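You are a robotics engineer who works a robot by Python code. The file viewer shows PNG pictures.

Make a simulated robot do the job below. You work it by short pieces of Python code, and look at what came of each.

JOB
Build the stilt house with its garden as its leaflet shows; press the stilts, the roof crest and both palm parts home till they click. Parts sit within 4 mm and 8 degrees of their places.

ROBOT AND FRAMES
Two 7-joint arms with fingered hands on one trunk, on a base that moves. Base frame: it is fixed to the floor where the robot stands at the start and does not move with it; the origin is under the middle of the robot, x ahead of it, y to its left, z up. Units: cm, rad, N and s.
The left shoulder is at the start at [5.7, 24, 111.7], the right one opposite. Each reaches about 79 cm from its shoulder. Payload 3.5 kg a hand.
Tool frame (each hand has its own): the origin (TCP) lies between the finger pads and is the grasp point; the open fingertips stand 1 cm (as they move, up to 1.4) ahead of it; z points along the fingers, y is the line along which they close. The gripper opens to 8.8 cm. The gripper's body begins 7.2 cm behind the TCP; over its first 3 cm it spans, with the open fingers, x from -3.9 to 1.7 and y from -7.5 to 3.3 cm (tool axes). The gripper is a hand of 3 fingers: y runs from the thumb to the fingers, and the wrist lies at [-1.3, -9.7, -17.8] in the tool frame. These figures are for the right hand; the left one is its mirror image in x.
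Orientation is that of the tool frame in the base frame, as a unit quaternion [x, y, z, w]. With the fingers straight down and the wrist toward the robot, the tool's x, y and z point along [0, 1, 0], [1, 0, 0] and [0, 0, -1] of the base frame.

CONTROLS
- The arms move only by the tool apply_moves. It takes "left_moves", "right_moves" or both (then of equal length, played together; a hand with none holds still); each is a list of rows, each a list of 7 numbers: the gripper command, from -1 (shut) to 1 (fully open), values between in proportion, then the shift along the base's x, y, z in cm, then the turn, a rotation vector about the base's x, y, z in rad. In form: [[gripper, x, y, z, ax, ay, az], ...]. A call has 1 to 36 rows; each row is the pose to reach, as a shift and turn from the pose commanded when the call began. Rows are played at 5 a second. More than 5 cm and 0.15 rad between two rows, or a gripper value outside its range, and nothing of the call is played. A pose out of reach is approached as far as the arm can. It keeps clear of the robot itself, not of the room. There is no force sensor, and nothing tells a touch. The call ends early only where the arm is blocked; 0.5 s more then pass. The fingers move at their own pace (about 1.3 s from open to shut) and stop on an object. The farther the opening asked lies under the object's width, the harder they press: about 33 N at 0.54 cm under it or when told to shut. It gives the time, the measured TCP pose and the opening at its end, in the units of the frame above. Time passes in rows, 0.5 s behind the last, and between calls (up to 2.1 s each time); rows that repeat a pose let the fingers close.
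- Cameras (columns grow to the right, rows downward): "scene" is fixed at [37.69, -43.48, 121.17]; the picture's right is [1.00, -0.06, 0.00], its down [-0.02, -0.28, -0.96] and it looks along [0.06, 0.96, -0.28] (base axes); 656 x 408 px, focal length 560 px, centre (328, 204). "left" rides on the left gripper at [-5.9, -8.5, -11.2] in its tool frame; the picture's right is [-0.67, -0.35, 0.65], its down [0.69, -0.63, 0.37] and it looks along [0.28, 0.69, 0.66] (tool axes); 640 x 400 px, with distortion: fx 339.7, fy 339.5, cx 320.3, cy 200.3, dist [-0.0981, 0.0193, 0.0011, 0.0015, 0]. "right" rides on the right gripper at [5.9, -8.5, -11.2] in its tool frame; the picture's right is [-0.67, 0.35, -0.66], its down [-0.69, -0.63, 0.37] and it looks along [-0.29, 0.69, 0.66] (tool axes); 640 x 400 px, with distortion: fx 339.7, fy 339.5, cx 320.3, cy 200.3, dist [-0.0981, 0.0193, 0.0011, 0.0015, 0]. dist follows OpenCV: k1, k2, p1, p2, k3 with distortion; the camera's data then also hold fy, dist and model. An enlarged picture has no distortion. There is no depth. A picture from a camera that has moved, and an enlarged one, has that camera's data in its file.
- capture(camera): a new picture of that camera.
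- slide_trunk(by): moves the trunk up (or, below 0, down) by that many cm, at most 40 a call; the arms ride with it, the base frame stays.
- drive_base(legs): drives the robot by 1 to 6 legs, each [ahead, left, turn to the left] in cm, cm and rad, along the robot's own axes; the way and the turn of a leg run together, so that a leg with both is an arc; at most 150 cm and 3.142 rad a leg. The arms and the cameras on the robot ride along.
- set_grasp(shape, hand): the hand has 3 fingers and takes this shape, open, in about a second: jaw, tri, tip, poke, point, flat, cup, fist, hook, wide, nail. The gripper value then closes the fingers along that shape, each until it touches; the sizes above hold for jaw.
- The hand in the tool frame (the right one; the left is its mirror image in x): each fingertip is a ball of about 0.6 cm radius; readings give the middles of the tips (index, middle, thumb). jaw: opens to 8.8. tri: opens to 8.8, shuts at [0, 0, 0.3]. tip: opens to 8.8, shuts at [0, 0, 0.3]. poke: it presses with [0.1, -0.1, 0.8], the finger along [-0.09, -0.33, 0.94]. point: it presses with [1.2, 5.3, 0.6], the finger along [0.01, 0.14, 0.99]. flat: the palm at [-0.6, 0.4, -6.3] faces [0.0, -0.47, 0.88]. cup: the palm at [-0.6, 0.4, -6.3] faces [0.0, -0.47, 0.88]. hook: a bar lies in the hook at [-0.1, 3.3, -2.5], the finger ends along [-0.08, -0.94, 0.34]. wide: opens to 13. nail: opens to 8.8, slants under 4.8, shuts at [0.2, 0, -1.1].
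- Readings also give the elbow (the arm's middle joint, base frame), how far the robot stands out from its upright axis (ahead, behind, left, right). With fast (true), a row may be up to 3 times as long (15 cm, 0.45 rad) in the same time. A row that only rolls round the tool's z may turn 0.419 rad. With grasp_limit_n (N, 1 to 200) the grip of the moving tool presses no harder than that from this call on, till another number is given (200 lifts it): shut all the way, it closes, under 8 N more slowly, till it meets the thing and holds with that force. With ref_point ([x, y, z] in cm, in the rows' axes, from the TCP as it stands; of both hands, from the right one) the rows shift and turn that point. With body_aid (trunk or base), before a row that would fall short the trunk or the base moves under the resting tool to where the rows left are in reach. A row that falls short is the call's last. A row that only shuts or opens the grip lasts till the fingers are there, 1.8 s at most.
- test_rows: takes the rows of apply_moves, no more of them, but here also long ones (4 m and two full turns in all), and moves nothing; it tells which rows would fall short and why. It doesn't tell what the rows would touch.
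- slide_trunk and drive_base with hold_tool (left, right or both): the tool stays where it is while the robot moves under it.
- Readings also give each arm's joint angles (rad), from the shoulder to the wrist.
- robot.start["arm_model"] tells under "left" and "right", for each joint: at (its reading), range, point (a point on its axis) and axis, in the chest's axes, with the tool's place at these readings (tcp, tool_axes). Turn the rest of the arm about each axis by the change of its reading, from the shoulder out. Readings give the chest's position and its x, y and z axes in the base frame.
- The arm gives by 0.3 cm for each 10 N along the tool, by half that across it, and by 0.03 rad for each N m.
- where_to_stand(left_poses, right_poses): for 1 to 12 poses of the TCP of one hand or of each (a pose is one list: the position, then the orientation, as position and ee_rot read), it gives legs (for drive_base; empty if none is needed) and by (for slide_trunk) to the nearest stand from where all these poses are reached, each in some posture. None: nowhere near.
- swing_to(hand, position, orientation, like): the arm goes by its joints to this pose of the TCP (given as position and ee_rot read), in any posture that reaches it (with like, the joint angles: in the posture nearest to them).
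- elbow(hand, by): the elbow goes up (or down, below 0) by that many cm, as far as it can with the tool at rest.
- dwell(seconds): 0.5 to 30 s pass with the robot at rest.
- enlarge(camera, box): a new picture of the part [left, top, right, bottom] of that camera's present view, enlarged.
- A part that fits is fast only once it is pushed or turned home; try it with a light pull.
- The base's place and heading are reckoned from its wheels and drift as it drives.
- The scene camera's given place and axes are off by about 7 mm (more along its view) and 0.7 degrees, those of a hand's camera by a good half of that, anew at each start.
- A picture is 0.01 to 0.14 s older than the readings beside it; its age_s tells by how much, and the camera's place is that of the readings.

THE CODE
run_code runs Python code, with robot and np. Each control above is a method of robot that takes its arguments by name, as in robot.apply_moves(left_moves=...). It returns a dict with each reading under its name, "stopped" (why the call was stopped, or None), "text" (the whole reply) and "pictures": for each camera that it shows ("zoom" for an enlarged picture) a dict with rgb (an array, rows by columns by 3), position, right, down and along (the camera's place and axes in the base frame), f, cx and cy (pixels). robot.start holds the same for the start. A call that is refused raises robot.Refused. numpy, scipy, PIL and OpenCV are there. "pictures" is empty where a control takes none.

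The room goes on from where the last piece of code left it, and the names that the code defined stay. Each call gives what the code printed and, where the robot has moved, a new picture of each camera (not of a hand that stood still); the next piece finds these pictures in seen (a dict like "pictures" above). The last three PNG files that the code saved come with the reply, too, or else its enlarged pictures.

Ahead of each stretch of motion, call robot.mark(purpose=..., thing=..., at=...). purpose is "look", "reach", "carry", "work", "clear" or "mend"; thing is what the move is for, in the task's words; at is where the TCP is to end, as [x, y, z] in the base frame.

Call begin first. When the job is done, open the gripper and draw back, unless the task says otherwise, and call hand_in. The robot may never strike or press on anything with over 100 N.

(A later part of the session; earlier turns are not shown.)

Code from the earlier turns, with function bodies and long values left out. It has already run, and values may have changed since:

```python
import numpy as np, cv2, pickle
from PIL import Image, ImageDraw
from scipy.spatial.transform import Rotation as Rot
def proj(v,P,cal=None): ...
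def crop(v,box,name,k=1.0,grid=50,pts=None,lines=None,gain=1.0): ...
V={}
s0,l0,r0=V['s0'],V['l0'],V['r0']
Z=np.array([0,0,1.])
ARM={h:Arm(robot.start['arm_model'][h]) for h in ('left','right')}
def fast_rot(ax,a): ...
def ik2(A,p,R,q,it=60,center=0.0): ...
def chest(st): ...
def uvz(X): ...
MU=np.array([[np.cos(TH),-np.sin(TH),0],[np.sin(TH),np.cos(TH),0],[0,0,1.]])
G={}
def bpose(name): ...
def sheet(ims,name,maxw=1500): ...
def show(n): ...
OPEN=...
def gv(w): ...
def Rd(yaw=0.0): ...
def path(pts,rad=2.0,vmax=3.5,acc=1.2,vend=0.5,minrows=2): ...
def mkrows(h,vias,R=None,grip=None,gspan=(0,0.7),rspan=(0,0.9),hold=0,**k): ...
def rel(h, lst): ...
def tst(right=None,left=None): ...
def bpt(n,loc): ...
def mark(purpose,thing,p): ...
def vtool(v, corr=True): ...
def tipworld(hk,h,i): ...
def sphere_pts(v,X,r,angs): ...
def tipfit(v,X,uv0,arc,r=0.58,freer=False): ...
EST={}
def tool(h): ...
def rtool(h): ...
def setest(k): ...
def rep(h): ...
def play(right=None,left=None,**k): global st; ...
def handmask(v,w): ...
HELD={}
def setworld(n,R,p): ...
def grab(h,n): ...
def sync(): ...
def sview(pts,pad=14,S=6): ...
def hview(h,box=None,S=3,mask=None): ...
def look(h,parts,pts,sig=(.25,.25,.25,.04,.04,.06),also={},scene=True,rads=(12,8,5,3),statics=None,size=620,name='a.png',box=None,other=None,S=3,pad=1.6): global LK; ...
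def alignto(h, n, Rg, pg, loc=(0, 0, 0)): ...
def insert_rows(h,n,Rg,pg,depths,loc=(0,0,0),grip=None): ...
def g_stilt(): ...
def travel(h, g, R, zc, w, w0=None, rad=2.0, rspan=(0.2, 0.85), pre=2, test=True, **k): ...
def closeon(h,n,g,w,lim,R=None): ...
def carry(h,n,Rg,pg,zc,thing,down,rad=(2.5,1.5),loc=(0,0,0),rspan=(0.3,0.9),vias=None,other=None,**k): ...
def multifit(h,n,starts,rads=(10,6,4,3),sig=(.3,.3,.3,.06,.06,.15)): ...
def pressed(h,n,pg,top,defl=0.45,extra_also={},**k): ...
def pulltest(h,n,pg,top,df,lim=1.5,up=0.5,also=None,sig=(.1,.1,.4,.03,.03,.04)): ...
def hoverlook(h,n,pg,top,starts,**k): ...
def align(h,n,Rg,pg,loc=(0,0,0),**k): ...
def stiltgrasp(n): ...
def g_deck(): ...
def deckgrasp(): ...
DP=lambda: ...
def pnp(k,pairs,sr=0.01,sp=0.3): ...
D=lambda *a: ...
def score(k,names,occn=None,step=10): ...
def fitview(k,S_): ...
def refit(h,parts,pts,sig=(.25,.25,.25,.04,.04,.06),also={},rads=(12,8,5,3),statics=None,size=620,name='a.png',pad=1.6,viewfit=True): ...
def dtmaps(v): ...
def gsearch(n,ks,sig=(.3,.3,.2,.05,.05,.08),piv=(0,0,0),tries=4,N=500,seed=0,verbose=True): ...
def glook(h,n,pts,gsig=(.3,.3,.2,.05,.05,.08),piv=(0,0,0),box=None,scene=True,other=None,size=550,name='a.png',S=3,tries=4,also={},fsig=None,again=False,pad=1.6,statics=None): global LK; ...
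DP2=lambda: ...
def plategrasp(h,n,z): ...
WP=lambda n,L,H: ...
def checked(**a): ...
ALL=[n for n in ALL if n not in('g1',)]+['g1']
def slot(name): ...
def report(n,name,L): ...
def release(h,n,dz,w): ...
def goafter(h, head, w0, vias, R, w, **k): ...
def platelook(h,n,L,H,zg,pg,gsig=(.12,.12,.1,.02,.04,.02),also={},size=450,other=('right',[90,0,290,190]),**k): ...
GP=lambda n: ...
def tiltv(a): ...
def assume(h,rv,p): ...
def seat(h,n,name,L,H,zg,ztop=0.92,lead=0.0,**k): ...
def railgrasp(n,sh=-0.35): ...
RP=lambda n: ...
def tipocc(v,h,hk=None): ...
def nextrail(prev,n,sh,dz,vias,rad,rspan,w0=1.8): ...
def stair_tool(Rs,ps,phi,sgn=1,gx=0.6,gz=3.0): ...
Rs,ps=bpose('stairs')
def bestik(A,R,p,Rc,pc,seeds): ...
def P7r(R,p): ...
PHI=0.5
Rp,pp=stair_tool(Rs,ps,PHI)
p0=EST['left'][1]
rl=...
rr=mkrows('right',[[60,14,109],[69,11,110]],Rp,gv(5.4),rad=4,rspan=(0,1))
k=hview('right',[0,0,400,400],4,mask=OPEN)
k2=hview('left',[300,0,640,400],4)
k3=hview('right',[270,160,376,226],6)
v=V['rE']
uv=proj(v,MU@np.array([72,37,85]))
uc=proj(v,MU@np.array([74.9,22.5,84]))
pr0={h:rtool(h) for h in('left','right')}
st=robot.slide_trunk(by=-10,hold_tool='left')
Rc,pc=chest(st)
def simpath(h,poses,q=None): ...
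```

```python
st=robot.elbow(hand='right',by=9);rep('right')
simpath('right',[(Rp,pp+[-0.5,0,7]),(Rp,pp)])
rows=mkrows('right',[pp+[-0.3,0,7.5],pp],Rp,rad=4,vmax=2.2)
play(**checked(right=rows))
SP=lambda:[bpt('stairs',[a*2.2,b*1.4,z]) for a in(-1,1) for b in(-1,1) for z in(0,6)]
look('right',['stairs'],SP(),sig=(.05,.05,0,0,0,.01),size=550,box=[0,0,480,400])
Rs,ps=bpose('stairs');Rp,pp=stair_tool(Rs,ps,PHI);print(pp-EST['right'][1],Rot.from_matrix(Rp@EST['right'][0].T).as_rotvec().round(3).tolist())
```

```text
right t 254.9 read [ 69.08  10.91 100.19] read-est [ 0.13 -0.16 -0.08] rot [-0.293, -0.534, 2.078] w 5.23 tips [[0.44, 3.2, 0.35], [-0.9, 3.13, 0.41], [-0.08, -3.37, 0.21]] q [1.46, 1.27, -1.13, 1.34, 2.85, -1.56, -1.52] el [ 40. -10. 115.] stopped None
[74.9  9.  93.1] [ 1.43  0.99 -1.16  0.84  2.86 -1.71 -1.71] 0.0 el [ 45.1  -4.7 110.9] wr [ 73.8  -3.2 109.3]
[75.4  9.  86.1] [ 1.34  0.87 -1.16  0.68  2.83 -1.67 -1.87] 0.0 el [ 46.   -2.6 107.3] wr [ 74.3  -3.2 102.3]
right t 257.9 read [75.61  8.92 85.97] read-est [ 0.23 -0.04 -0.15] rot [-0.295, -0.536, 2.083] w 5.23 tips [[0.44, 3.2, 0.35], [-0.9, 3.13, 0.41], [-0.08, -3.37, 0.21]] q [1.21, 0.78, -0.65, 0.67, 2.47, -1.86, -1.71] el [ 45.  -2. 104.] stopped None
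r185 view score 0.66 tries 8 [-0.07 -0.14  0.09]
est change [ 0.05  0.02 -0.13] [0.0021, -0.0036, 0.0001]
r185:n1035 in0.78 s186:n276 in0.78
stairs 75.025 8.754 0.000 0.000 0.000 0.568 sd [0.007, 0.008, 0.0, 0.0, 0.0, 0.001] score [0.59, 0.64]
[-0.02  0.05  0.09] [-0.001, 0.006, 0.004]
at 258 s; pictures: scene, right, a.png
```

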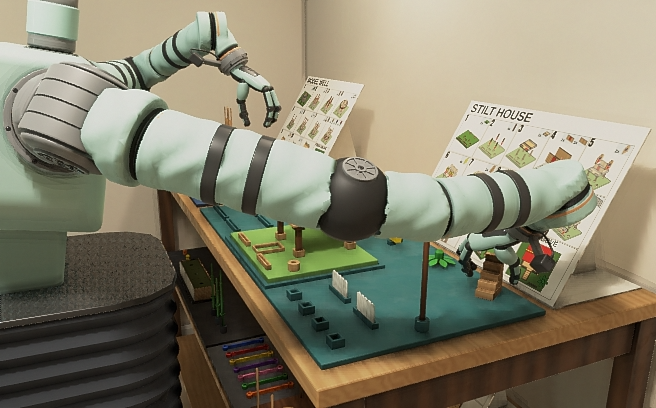

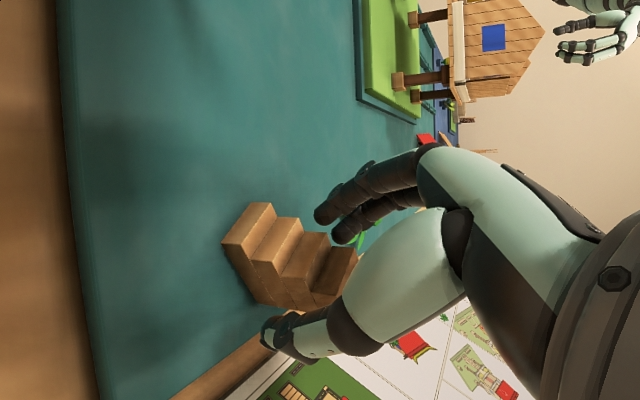

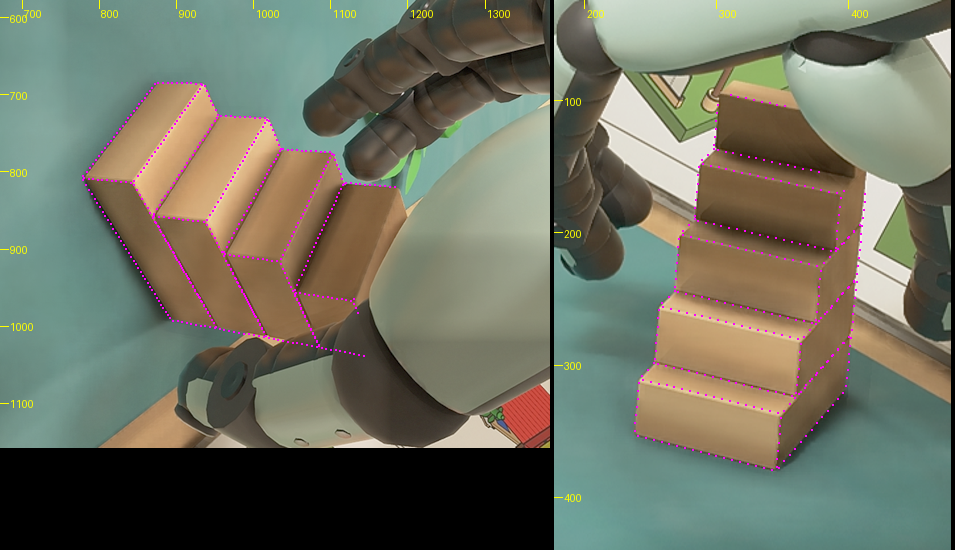

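```python
import inspect
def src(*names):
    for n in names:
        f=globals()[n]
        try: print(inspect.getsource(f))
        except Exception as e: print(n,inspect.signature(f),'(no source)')
s=open('lib.py').read()
print(len(s))
i=s.find('def path(')
print(s[i:i+7500])
```

```text
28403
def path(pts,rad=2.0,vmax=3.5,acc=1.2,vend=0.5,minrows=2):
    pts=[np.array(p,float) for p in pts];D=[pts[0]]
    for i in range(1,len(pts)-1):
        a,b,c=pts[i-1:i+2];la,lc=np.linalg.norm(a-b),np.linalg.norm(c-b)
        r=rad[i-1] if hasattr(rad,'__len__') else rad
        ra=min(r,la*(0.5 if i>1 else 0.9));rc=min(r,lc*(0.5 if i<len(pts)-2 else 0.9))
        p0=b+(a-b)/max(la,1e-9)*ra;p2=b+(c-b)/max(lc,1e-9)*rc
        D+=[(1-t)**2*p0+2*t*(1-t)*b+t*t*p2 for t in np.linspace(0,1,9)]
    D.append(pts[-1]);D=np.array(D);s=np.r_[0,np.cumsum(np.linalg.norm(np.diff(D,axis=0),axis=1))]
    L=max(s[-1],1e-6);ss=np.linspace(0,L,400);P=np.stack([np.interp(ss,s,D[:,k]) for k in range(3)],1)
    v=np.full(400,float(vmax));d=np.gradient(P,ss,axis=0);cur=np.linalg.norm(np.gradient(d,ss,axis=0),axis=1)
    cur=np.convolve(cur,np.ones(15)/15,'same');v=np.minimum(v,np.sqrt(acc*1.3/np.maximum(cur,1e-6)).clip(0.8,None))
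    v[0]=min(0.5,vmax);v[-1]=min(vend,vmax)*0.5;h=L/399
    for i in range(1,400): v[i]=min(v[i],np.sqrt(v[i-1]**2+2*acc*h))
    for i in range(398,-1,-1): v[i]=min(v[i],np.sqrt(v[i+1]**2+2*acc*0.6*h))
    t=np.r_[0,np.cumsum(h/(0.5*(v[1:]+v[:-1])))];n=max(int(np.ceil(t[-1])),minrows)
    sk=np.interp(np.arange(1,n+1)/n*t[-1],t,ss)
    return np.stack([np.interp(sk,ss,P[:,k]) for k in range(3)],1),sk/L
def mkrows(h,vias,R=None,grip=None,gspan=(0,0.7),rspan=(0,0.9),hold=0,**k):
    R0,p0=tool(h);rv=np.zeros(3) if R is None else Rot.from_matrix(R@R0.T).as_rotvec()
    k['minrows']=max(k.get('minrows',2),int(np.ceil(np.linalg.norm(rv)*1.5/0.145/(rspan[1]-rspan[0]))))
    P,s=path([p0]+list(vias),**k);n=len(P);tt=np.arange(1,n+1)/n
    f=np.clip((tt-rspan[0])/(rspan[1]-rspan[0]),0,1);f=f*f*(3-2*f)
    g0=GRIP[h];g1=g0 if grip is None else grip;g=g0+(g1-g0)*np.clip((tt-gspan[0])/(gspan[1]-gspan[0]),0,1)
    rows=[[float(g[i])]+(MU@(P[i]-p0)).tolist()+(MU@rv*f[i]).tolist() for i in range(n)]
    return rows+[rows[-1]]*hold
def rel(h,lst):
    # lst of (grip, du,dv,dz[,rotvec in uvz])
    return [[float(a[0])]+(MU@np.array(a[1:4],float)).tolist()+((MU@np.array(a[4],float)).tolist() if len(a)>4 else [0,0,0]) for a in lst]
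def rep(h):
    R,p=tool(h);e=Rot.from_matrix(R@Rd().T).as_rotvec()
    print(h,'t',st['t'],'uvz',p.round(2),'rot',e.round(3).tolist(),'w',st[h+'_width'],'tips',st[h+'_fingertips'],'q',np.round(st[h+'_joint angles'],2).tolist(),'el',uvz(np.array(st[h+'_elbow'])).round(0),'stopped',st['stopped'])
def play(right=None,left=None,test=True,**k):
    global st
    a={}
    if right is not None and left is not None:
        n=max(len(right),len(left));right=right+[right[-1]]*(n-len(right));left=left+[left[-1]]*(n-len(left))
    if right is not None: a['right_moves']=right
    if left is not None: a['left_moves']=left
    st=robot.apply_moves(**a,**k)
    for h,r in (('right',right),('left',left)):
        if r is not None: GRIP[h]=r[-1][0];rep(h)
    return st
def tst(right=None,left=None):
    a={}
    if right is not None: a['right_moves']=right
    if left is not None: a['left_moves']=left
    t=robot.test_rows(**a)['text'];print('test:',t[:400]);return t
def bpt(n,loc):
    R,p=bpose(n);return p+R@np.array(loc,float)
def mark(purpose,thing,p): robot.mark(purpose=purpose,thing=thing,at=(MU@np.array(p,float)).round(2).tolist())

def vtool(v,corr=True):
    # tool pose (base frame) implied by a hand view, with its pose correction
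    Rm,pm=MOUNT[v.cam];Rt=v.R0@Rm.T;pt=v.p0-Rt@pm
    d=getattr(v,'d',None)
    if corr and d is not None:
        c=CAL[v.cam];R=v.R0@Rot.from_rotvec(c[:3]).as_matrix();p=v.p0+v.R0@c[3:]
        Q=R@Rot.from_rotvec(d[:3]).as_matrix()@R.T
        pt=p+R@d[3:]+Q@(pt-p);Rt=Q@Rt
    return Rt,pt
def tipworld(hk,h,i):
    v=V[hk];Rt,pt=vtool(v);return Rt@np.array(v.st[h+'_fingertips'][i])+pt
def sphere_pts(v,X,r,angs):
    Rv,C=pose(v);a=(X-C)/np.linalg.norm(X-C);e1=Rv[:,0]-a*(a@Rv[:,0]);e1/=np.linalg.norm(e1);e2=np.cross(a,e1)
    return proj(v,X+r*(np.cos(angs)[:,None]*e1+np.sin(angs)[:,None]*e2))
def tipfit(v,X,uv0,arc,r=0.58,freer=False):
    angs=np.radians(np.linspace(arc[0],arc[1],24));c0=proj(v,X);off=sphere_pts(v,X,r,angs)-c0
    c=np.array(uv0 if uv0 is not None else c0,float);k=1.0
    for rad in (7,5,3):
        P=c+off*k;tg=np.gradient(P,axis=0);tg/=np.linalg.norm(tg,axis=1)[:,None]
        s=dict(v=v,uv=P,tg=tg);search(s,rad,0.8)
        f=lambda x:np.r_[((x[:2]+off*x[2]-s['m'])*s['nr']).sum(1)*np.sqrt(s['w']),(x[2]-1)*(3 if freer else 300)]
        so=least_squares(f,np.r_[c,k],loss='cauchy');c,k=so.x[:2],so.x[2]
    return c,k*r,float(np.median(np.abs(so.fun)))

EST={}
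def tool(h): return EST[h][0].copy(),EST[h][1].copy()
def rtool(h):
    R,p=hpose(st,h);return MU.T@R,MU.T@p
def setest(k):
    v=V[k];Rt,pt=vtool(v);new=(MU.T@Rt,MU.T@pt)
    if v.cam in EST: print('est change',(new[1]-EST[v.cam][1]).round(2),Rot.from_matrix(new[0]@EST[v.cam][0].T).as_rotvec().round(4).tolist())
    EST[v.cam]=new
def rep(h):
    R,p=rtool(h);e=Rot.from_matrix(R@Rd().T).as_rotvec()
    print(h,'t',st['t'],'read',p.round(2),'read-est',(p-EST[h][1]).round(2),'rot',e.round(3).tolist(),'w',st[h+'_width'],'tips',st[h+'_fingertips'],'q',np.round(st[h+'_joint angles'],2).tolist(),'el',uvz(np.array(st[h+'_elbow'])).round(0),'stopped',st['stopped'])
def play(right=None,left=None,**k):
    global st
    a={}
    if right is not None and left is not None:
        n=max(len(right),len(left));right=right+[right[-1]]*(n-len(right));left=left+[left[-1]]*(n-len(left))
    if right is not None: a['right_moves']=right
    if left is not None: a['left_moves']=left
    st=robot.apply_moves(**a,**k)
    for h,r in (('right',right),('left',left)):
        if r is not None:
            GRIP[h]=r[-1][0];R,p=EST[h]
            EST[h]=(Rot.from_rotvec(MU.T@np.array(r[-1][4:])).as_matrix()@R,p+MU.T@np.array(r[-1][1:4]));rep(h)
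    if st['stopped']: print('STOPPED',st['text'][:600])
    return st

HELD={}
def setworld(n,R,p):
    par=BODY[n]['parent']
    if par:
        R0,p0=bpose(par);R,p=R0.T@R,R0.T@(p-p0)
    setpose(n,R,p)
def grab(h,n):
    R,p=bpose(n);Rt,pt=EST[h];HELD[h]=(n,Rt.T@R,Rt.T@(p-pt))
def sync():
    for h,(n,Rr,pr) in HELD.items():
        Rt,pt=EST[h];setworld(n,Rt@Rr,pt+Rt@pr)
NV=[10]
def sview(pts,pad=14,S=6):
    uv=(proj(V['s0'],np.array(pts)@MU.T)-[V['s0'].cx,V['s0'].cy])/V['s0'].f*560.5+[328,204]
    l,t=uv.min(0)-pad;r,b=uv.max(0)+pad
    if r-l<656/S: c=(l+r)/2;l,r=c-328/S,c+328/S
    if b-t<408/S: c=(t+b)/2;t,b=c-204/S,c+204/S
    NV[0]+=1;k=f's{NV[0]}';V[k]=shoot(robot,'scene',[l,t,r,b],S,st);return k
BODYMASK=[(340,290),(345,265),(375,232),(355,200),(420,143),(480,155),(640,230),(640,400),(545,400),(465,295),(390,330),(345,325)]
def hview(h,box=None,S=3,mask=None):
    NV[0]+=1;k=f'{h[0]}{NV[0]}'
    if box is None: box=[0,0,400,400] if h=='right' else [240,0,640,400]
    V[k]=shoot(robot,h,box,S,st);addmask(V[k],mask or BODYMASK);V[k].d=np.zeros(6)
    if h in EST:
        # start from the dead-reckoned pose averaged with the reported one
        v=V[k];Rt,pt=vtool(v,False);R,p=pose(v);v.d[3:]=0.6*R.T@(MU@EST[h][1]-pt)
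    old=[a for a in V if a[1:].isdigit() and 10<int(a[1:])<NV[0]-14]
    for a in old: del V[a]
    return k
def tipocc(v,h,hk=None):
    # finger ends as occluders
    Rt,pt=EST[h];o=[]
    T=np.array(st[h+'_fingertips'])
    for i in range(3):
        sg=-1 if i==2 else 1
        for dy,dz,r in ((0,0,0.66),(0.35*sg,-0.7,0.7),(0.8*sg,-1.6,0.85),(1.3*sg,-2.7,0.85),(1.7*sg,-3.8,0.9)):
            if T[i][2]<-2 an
at 258 s; pictures: none, as the robot has not moved
```

```python
import os
print([f for f in os.listdir('.') if f.endswith('.png')])
print(V.keys())
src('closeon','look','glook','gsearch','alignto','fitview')
print(show('stairs'), EST['right'][1], pp)
a=robot.capture(camera='scene');b=robot.capture(camera='right');c=robot.capture(camera='left')
ims=[Image.fromarray(x['pictures'][k]['rgb']) for x,k in((a,'scene'),(b,'right'),(c,'left'))]
sheet(ims,'a.png',1400)
```

```text
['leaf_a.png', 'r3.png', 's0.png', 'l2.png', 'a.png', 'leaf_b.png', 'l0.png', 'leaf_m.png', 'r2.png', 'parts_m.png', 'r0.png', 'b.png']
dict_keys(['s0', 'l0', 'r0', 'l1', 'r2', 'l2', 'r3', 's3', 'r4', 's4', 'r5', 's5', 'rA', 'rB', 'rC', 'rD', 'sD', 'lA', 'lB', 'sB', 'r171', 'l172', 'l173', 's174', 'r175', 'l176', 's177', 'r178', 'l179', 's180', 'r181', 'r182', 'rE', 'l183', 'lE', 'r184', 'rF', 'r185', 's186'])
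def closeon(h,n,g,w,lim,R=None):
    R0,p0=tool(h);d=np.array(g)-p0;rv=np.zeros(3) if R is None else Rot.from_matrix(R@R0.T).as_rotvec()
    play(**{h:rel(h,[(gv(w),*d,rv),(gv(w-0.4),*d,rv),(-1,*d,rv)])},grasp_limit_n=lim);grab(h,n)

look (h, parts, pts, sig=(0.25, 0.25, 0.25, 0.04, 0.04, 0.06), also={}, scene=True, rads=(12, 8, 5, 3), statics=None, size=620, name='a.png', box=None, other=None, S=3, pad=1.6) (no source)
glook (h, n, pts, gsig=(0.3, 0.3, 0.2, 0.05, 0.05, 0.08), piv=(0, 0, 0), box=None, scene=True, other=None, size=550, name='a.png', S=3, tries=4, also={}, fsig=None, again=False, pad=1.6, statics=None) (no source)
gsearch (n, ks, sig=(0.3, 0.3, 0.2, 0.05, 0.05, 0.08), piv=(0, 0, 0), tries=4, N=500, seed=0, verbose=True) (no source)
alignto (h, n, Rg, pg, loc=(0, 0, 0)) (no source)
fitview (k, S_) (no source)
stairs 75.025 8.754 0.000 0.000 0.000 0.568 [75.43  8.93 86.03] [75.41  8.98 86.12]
at 258 s; pictures: a.png
```

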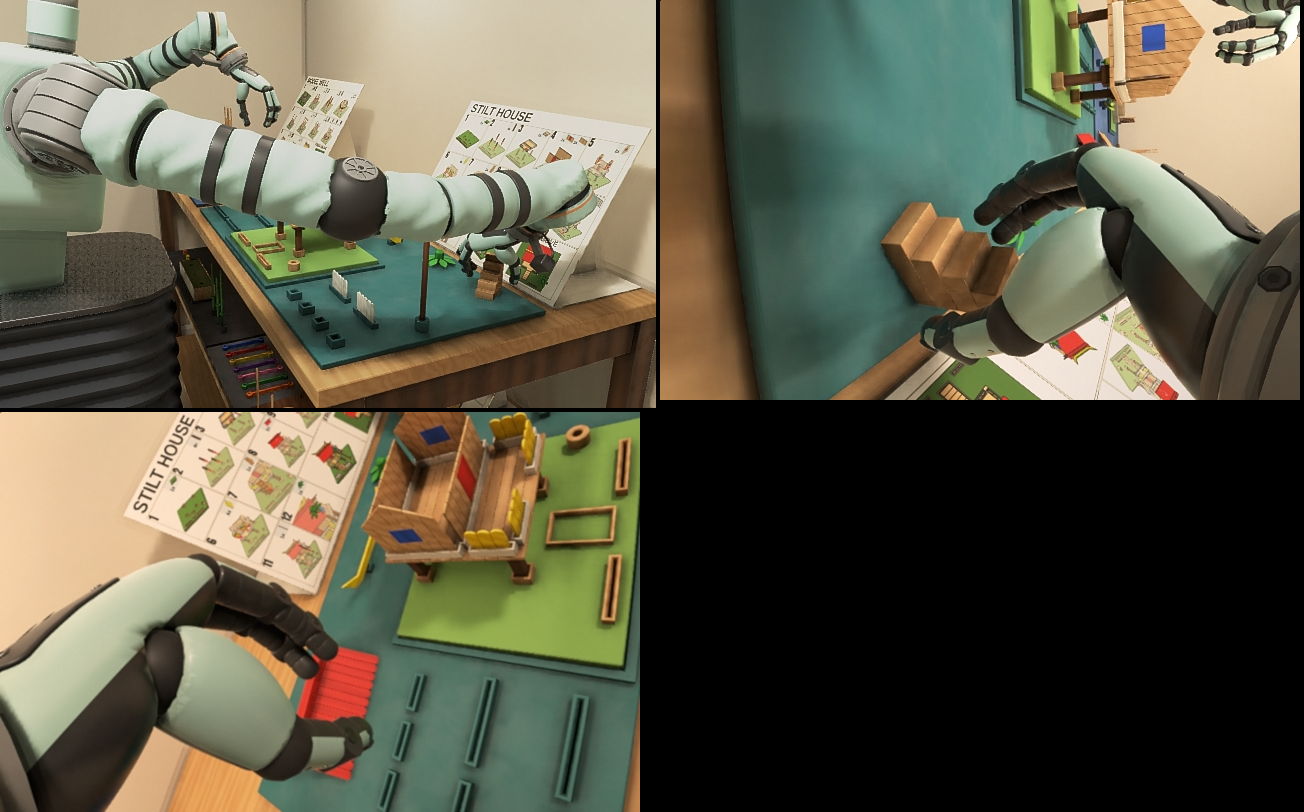

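View leaf_a.png

```text
The path leaf_a.png is not an absolute path, it should start with `/`. Maybe you meant /leaf_a.png?
```

```python
print(os.getcwd())
for f in ('leaf_a.png','leaf_b.png','leaf_m.png'): print(f,Image.open(f).size)
Image.open('leaf_b.png').save('a.png');Image.open('leaf_m.png').save('b.png')
```

```text
/workdir/runs/start0
leaf_a.png (1500, 1100)
leaf_b.png (1400, 1600)
leaf_m.png (1536, 1350)
at 258 s; pictures: a.png, b.png
```

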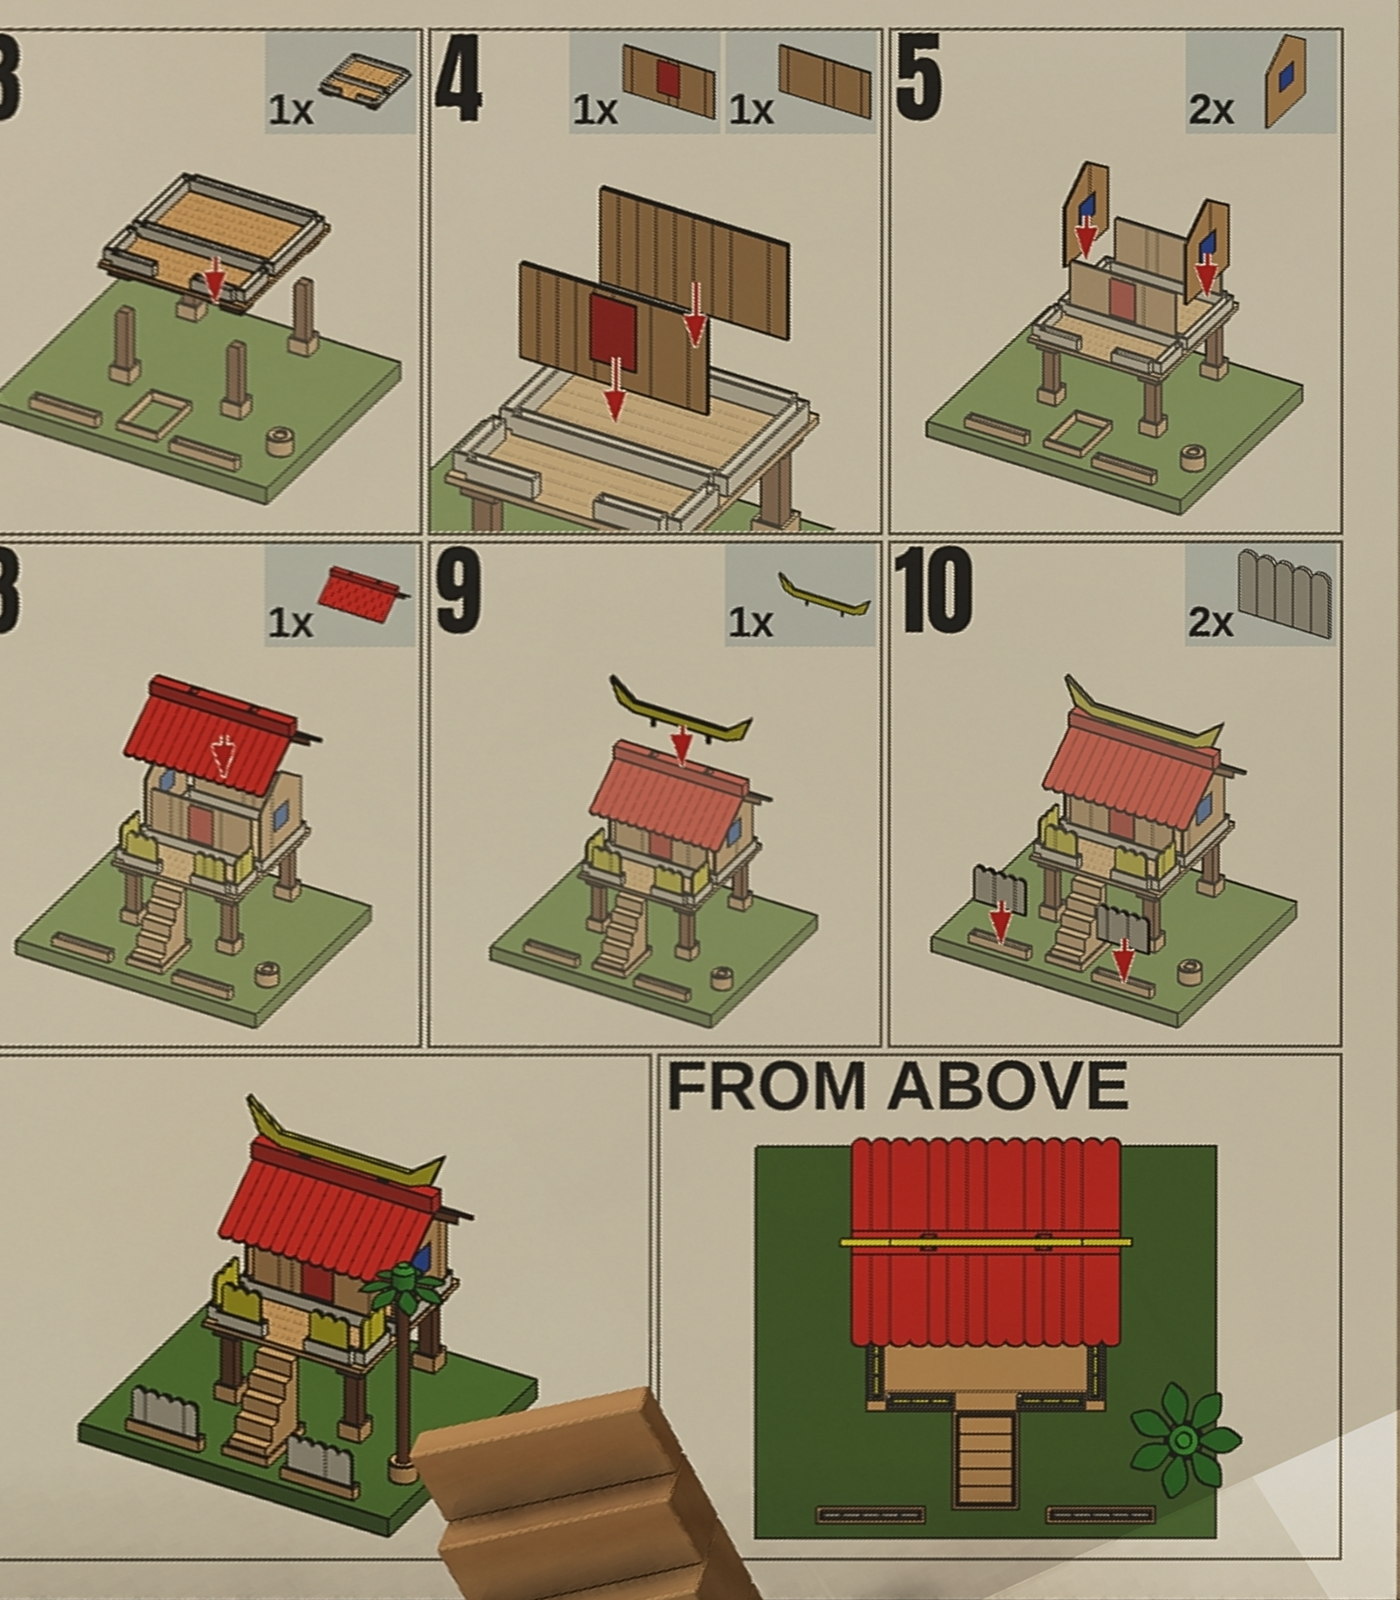

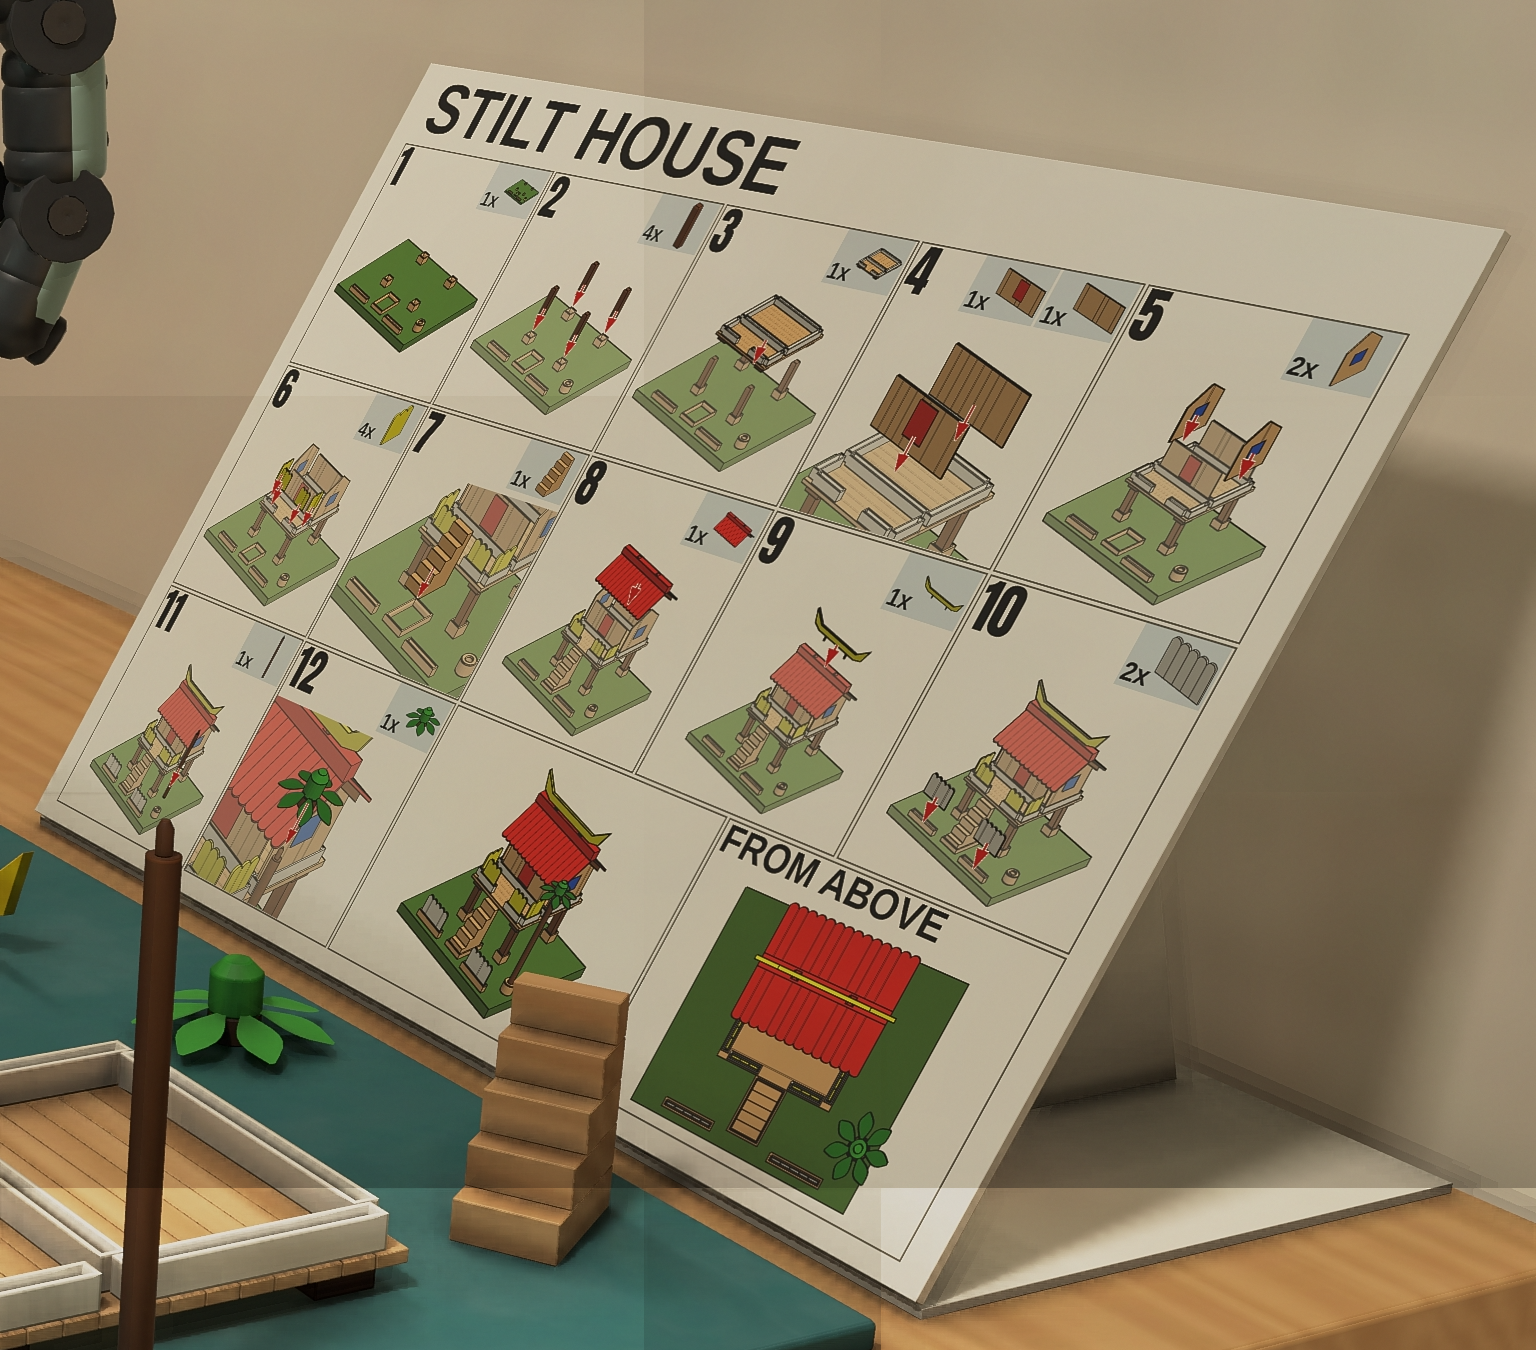

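```python
mark('reach','stairs',pp)
closeon('right','stairs',pp,4.2,8,R=Rp)
sync()
SPt=lambda:[bpt('stairs',[x,y,z]) for x in(-2.2,2.2) for y in(-1.4,1.4) for z in(0,6)]
glook('right','stairs',SPt(),gsig=(.15,.15,.05,.03,.03,.05),piv=(0,0,3),box=[0,0,480,400],tries=2)
print(HELD['right'][2],Rot.from_matrix(HELD['right'][1]).as_rotvec())
```

```text
right t 260.1 read [75.47  8.88 86.12] read-est [ 0.06 -0.1  -0.  ] rot [-0.28, -0.537, 2.089] w 2.31 tips [[0.47, 1.63, 0.28], [-1.03, 1.71, 0.41], [0.01, -1.9, 0.22]] q [1.22, 0.77, -0.65, 0.64, 2.48, -1.88, -1.71] el [ 46.  -1. 104.] stopped None
r187 view score 0.73 tries 1 [-0.08 -0.09  0.16]
est change [ 0.    0.09 -0.05] [0.0057, 0.0052, 0.0071]
search [0.67 0.67] [0.058, -0.119, 0.062, -0.0, -0.006, -0.034]
est change [0. 0. 0.] [0.0, 0.0, 0.0]
r187:n972 in0.81 s188:n243 in0.88
stairs 75.144 8.812 -0.039 0.012 0.002 0.546 sd [0.014, 0.016, 0.01, 0.003, 0.002, 0.002] score [0.6, 0.68]
in hand [ 1.89 -0.04  2.7 ] [0.387, 0.393, -1.565]
[ 1.89 -0.04  2.7 ] [ 0.04 -2.65 -0.  ]
at 260 s; pictures: scene, right, a.png
```

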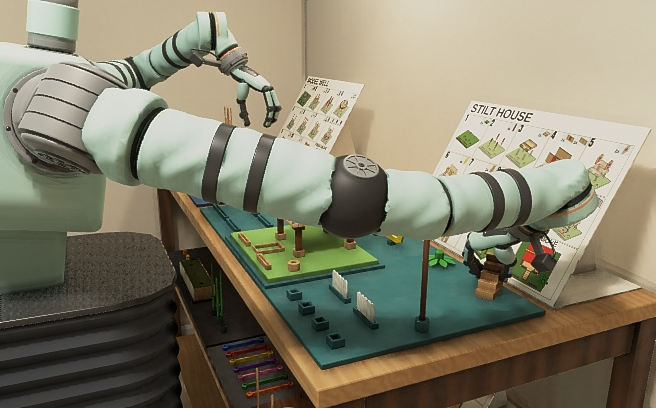

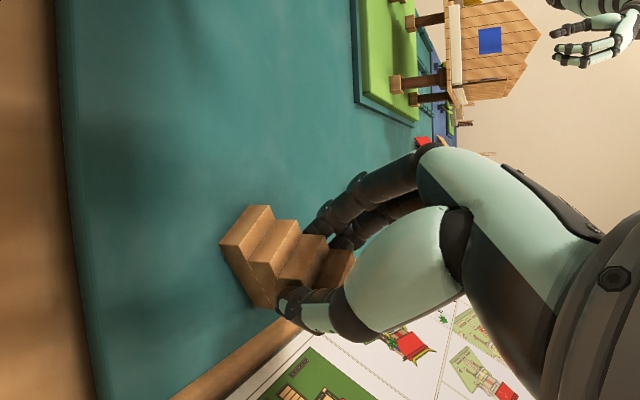

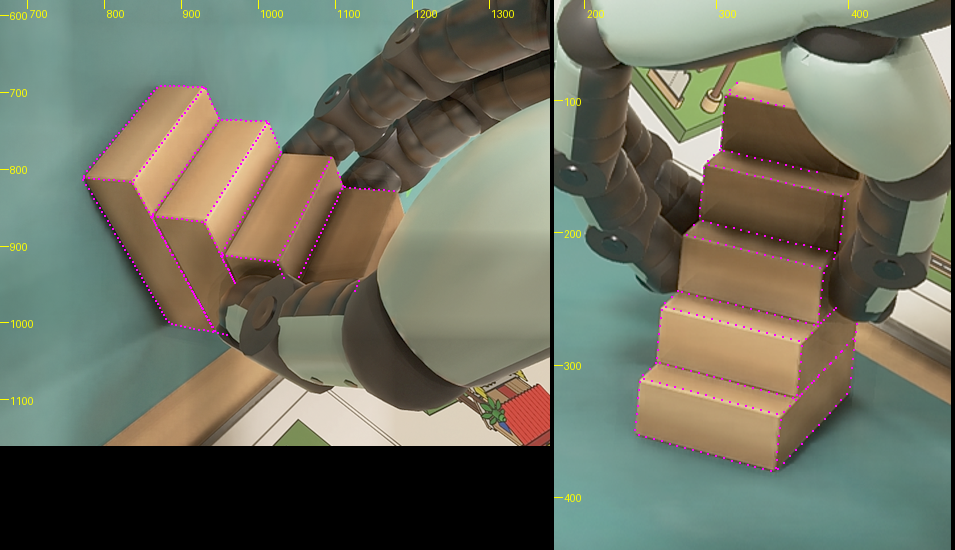

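```python
print([k for k in st.keys()])
for k in ('lE','rE','rF','r187'):
    s_=V[k].st;print(k,s_['t'],{a:s_[a] for a in s_ if 'chest' in a or 'trunk' in a})
print(Rc,pc)
SF=(bpose('base')[0],bpt('base',[G['tu'],0,0]))
Rt,pt=alignto('right','stairs',SF[0],SF[1]+[0,0,1.0]);print(pt,Rot.from_matrix(Rt@Rd().T).as_rotvec())
print(Rt)
```

```text
['stopped', 'text', 't', 'left_position', 'left_ee_rot', 'left_width', 'left_shape', 'left_fingertips', 'left_joint angles', 'left_elbow', 'right_position', 'right_ee_rot', 'right_width', 'right_shape', 'right_fingertips', 'right_joint angles', 'right_elbow', "right joints allow a turn about the tool's z of", 'trunk travel left (down, up)', 'robot x, y, heading', 'stands out', 'chest position', 'chest axes', 'pictures']
lE 251.4 {'trunk travel left (down, up)': [-29.8, 15.6], 'chest position': [-2.53, 37.35, 122.13], 'chest axes': [[0.9311, 0.3582, -0.0695], [-0.359, 0.9333, -0.0001], [0.0648, 0.0251, 0.9976]]}
rE 251.4 {'trunk travel left (down, up)': [-29.8, 15.6], 'chest position': [-2.53, 37.35, 122.13], 'chest axes': [[0.9311, 0.3582, -0.0695], [-0.359, 0.9333, -0.0001], [0.0648, 0.0251, 0.9976]]}
rF 251.4 {'trunk travel left (down, up)': [-29.8, 15.6], 'chest position': [-2.53, 37.35, 122.13], 'chest axes': [[0.9311, 0.3582, -0.0695], [-0.359, 0.9333, -0.0001], [0.0648, 0.0251, 0.9976]]}
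r187 260.1 {'trunk travel left (down, up)': [-19.8, 25.6], 'chest position': [0.44, 38.58, 112.18], 'chest axes': [[0.9189, 0.3534, -0.175], [-0.359, 0.9333, -0.0002], [0.1633, 0.063, 0.9846]]}
[[ 0.92 -0.36  0.17]
 [ 0.35  0.93  0.06]
 [-0.18 -0.    0.98]] [  0.51  38.53 111.86]
[48.83 36.92 88.56] [-0.39 -0.39  1.57]
[[-0.88 -0.03  0.48]
 [-0.03  1.    0.01]
 [-0.48 -0.   -0.88]]
at 260 s; pictures: none, as the robot has not moved
```

```python
p0=EST['right'][1].copy()
rows=mkrows('right',[p0+[0,0,3.0],p0+[-2.0,0.8,5.0]],rad=1.5,vend=1.5)
mark('carry','stairs',pt-[0,0,1.0])
play(**checked(right=rows))
def trunk(by,hold):
    global st,Rc,pc
    old={h:rtool(h) for h in ('left','right')}
    st=robot.slide_trunk(by=by,**({'hold_tool':hold} if hold else {}))
    for h in ('left','right'):
        R,p=rtool(h)
        if hold not in (h,'both'): EST[h]=(R@old[h][0].T@EST[h][0],EST[h][1]+p-old[h][1])
        rep(h)
    Rc=np.array(st['chest axes']).T;pc=np.array(st['chest position']);print(st['stopped'],st['trunk travel left (down, up)'])
trunk(10,'left')
sync();print(bpose('stairs')[1])
```

```text
right t 261.6 read [73.45  9.56 91.18] read-est [ 0.   -0.25  0.08] rot [-0.284, -0.534, 2.089] w 2.28 tips [[0.47, 1.63, 0.28], [-1.03, 1.71, 0.41], [0.01, -1.9, 0.22]] q [1.17, 0.91, -0.63, 0.96, 2.52, -1.86, -1.51] el [ 43.  -5. 105.] stopped None
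left t 263.8 read [ 53.19  56.88 104.41] read-est [ 0.17 -0.26 -0.21] rot [-0.006, -0.002, -0.662] w 2.88 tips [[-0.47, 2.1, 0.31], [0.91, 2.17, 0.46], [0.0, -2.16, 0.26]] q [0.66, 1.21, -0.44, 2.24, 1.65, -1.45, 0.78] el [ 29.  86. 115.] stopped None
right t 263.8 read [ 73.55   9.73 101.06] read-est [ 0.   -0.25  0.08] rot [-0.285, -0.535, 2.092] w 2.36 tips [[0.47, 1.63, 0.28], [-0.89, 1.72, 0.41], [0.01, -1.9, 0.22]] q [1.18, 0.62, -0.26, 0.57, 2.22, -2.13, -1.54] el [ 44.   2. 116.] stopped None
None [-29.8, 15.6]
[73.26  9.77 97.7 ]
at 264 s; pictures: scene, right
```

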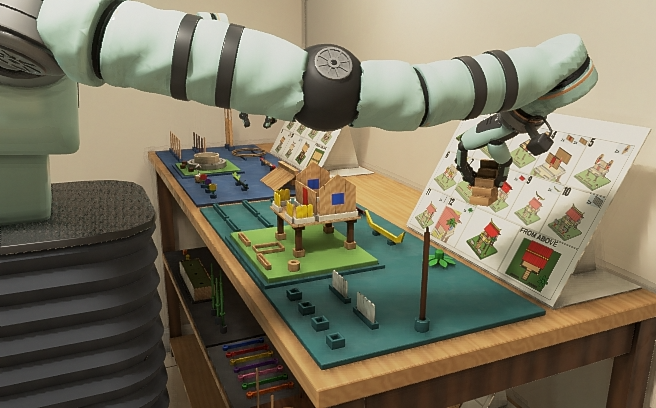

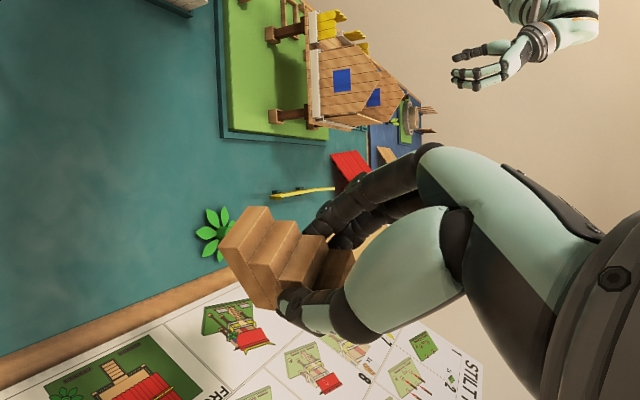

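```python
def keep(k,name): V[name]=V.pop(k);return name
keep(hview('right',[150,0,420,290],S=5),'rG')
keep(sview([[74.9,22.5,82.8],[74.9,22.5,86],[72,28,83],[72,45,87],[78,19,83]]),'sG')
Rt,pt=alignto('right','stairs',SF[0],SF[1]+[0,0,1.0])
R0,p0=tool('right')
vias=[[57,17,100.5],[47.4,28,93.5],[47.4,pt[1],pt[2]+1.3],pt+[-0.15,0,0.1]]
ip=lambda f:Rot.from_rotvec(f*Rot.from_matrix(Rt@R0.T).as_rotvec()).as_matrix()@R0
simpath('right',[(ip(f),np.array(v,float)) for f,v in zip((.5,1,1,1),vias)])
rows=mkrows('right',vias,Rt,rad=[5,4,1.0],rspan=(0.05,0.65));print(len(rows))
checked(right=rows)
sheet([Image.fromarray(V['rG'].img),Image.fromarray(V['sG'].img)],'a.png',1990)
```

```text
[ 57.   17.  100.5] [ 0.52  0.79 -0.2   1.93  1.99 -1.71 -0.81] 0.0 el [ 30.5  -7.6 104.4] wr [ 52.9   5.5 116.7]
[47.4 28.  93.5] [ 0.27  0.51 -0.48  2.32  1.22 -1.62 -0.34] 0.0 el [24.  -1.2 96.2] wr [ 40.3  18.2 109.8]
[47.4 36.9 89.9] [ 0.31  0.27 -0.69  2.13  0.92 -1.57 -0.33] 0.0 el [24.7  6.3 93.9] wr [ 40.3  27.1 106.1]
[48.7 36.9 88.7] [ 0.32  0.27 -0.68  2.07  0.92 -1.5  -0.38] 0.0 el [25.1  6.2 94.1] wr [ 41.6  27.1 104.9]
17
at 264 s; pictures: scene
```

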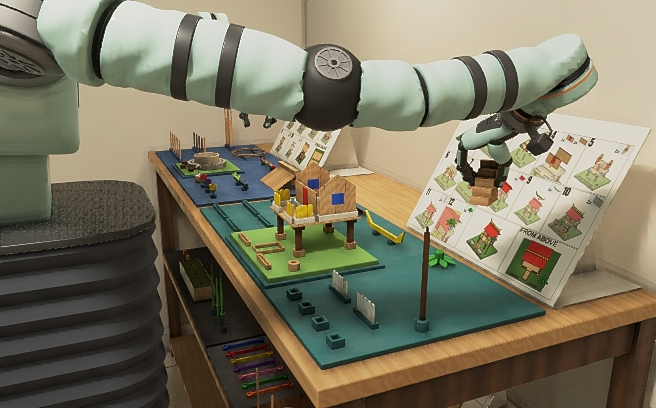

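```python
mark('carry','stairs',pt-[0,0,1.0])
play(**checked(right=rows))
sync()
glook('right','stairs',SPt(),gsig=(.2,.2,.15,.03,.03,.04),piv=(0,0,3),box=[0,0,480,400],tries=2,other=('left',[400,0,640,220]))
def srep(n,Rg,pg):
    R,p=bpose(n);print(n,'off',(Rg.T@(p-pg)).round(2).tolist(),'rot',Rot.from_matrix(Rg.T@R).as_rotvec().round(3).tolist())
srep('stairs',*SF)
```

```text
right t 268.2 read [48.68 36.64 88.84] read-est [ 0.   -0.28  0.18] rot [-0.388, -0.383, 1.564] w 2.4 tips [[0.47, 1.63, 0.28], [-0.97, 1.7, 0.4], [0.01, -1.9, 0.22]] q [0.32, 0.28, -0.67, 2.09, 0.93, -1.52, -0.37] el [25.  6. 94.] stopped None
r191 view score 0.64 tries 8 [-0.09 -0.15  0.19]
l193 view score 0.65 tries 8 [-0.01  0.03 -0.03]
est change [-0.08 -0.12  0.05] [-0.0053, 0.0044, -0.0057]
search [0.66 0.67] [-0.031, -0.064, 0.014, -0.018, 0.004, -0.013]
est change [0. 0. 0.] [0.0, 0.0, 0.0]
r191:n1504 in0.72 s192:n1157 in0.80 l193:n2158 in0.82
stairs 48.155 36.600 2.602 -0.026 0.007 -0.012 sd [0.004, 0.005, 0.003, 0.001, 0.001, 0.002] score [0.56, 0.72, 0.71]
in hand [ 1.92 -0.17  2.67] [0.373, 0.413, -1.566]
stairs off [-0.29, -0.27, 1.17] rot [-0.026, 0.008, -0.013]
at 268 s; pictures: scene, right, a.png
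```

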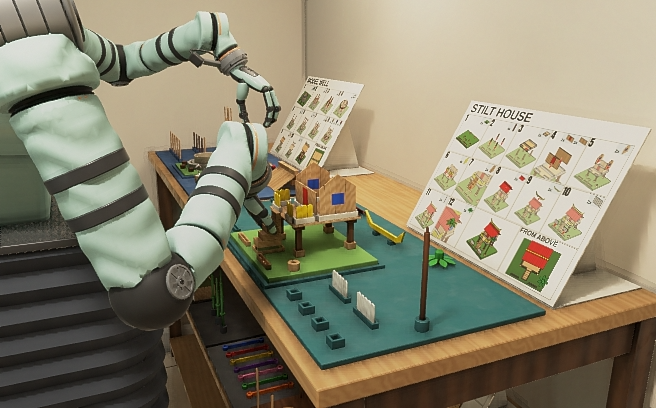

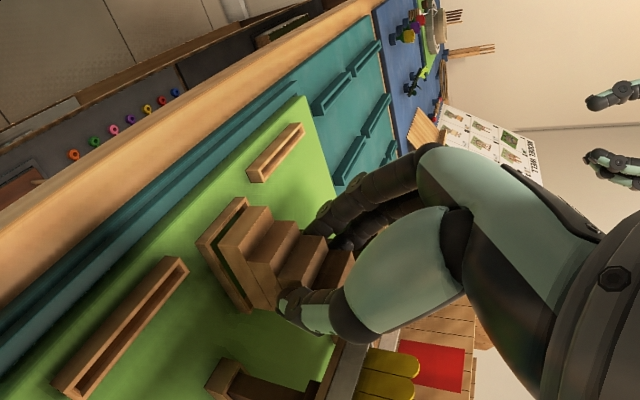

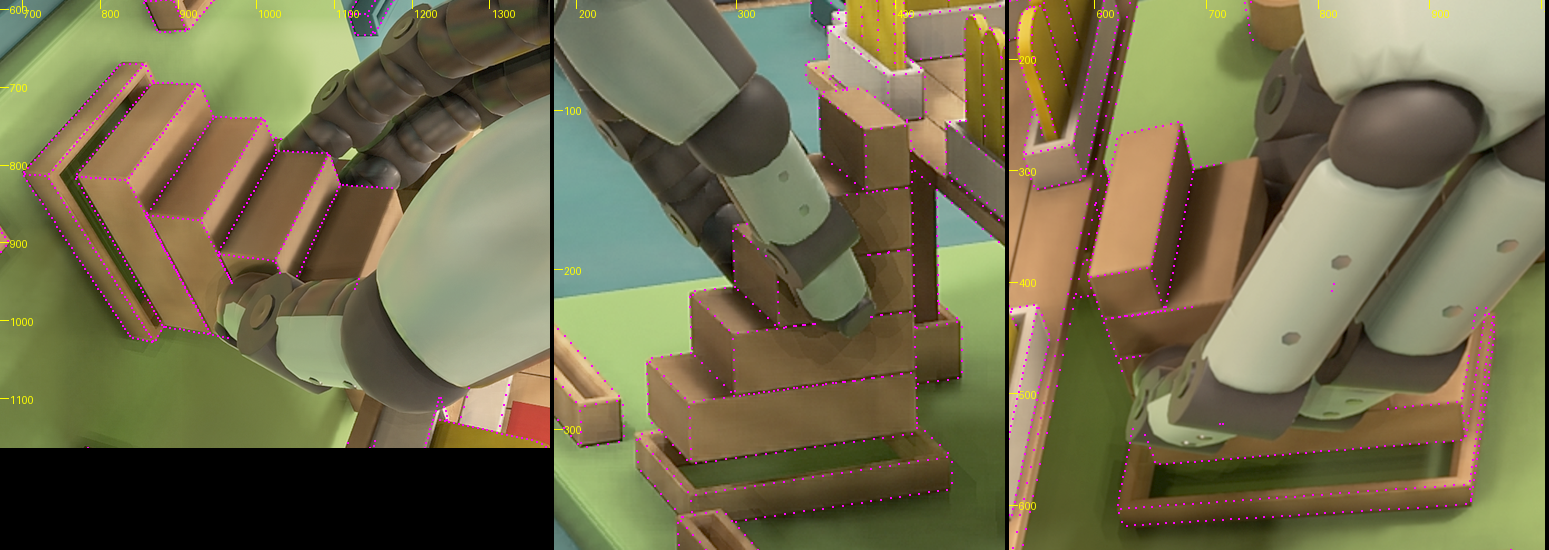

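```python
align('right','stairs',SF[0],SF[1]+[0,0,0.88])
def stlook(**k):
    sync();glook('right','stairs',SPt(),gsig=(.12,.12,.12,.02,.02,.03),piv=(0,0,3),box=[0,0,480,400],tries=2,other=('left',[400,0,640,220]),**k);srep('stairs',*SF)
stlook()
```

```text
right t 269.1 read [48.9  36.83 88.38] read-est [ 0.05 -0.16 -0.05] rot [-0.376, -0.414, 1.565] w 2.37 tips [[0.47, 1.63, 0.28], [-0.97, 1.7, 0.4], [0.01, -1.9, 0.22]] q [0.31, 0.29, -0.67, 2.07, 0.93, -1.46, -0.41] el [25.  6. 94.] stopped None
r194 view score 0.65 tries 8 [-0.05 -0.08  0.01]
l196 view score 0.66 tries 8 [-0.02  0.03 -0.02]
est change [-0.01 -0.06  0.  ] [0.0006, -0.0016, -0.0029]
search [0.66 0.66] [0.005, 0.049, 0.017, -0.002, -0.002, -0.005]
est change [0. 0. 0.] [0.0, 0.0, 0.0]
r194:n1461 in0.73 s195:n1143 in0.78 l196:n2164 in0.82
stairs 48.443 36.852 2.332 -0.001 -0.004 -0.009 sd [0.004, 0.004, 0.003, 0.001, 0.001, 0.001] score [0.56, 0.67, 0.67]
in hand [ 1.9  -0.12  2.67] [0.369, 0.414, -1.573]
stairs off [0.0, -0.01, 0.9] rot [-0.001, -0.003, -0.011]
at 269 s; pictures: scene, a.png
```

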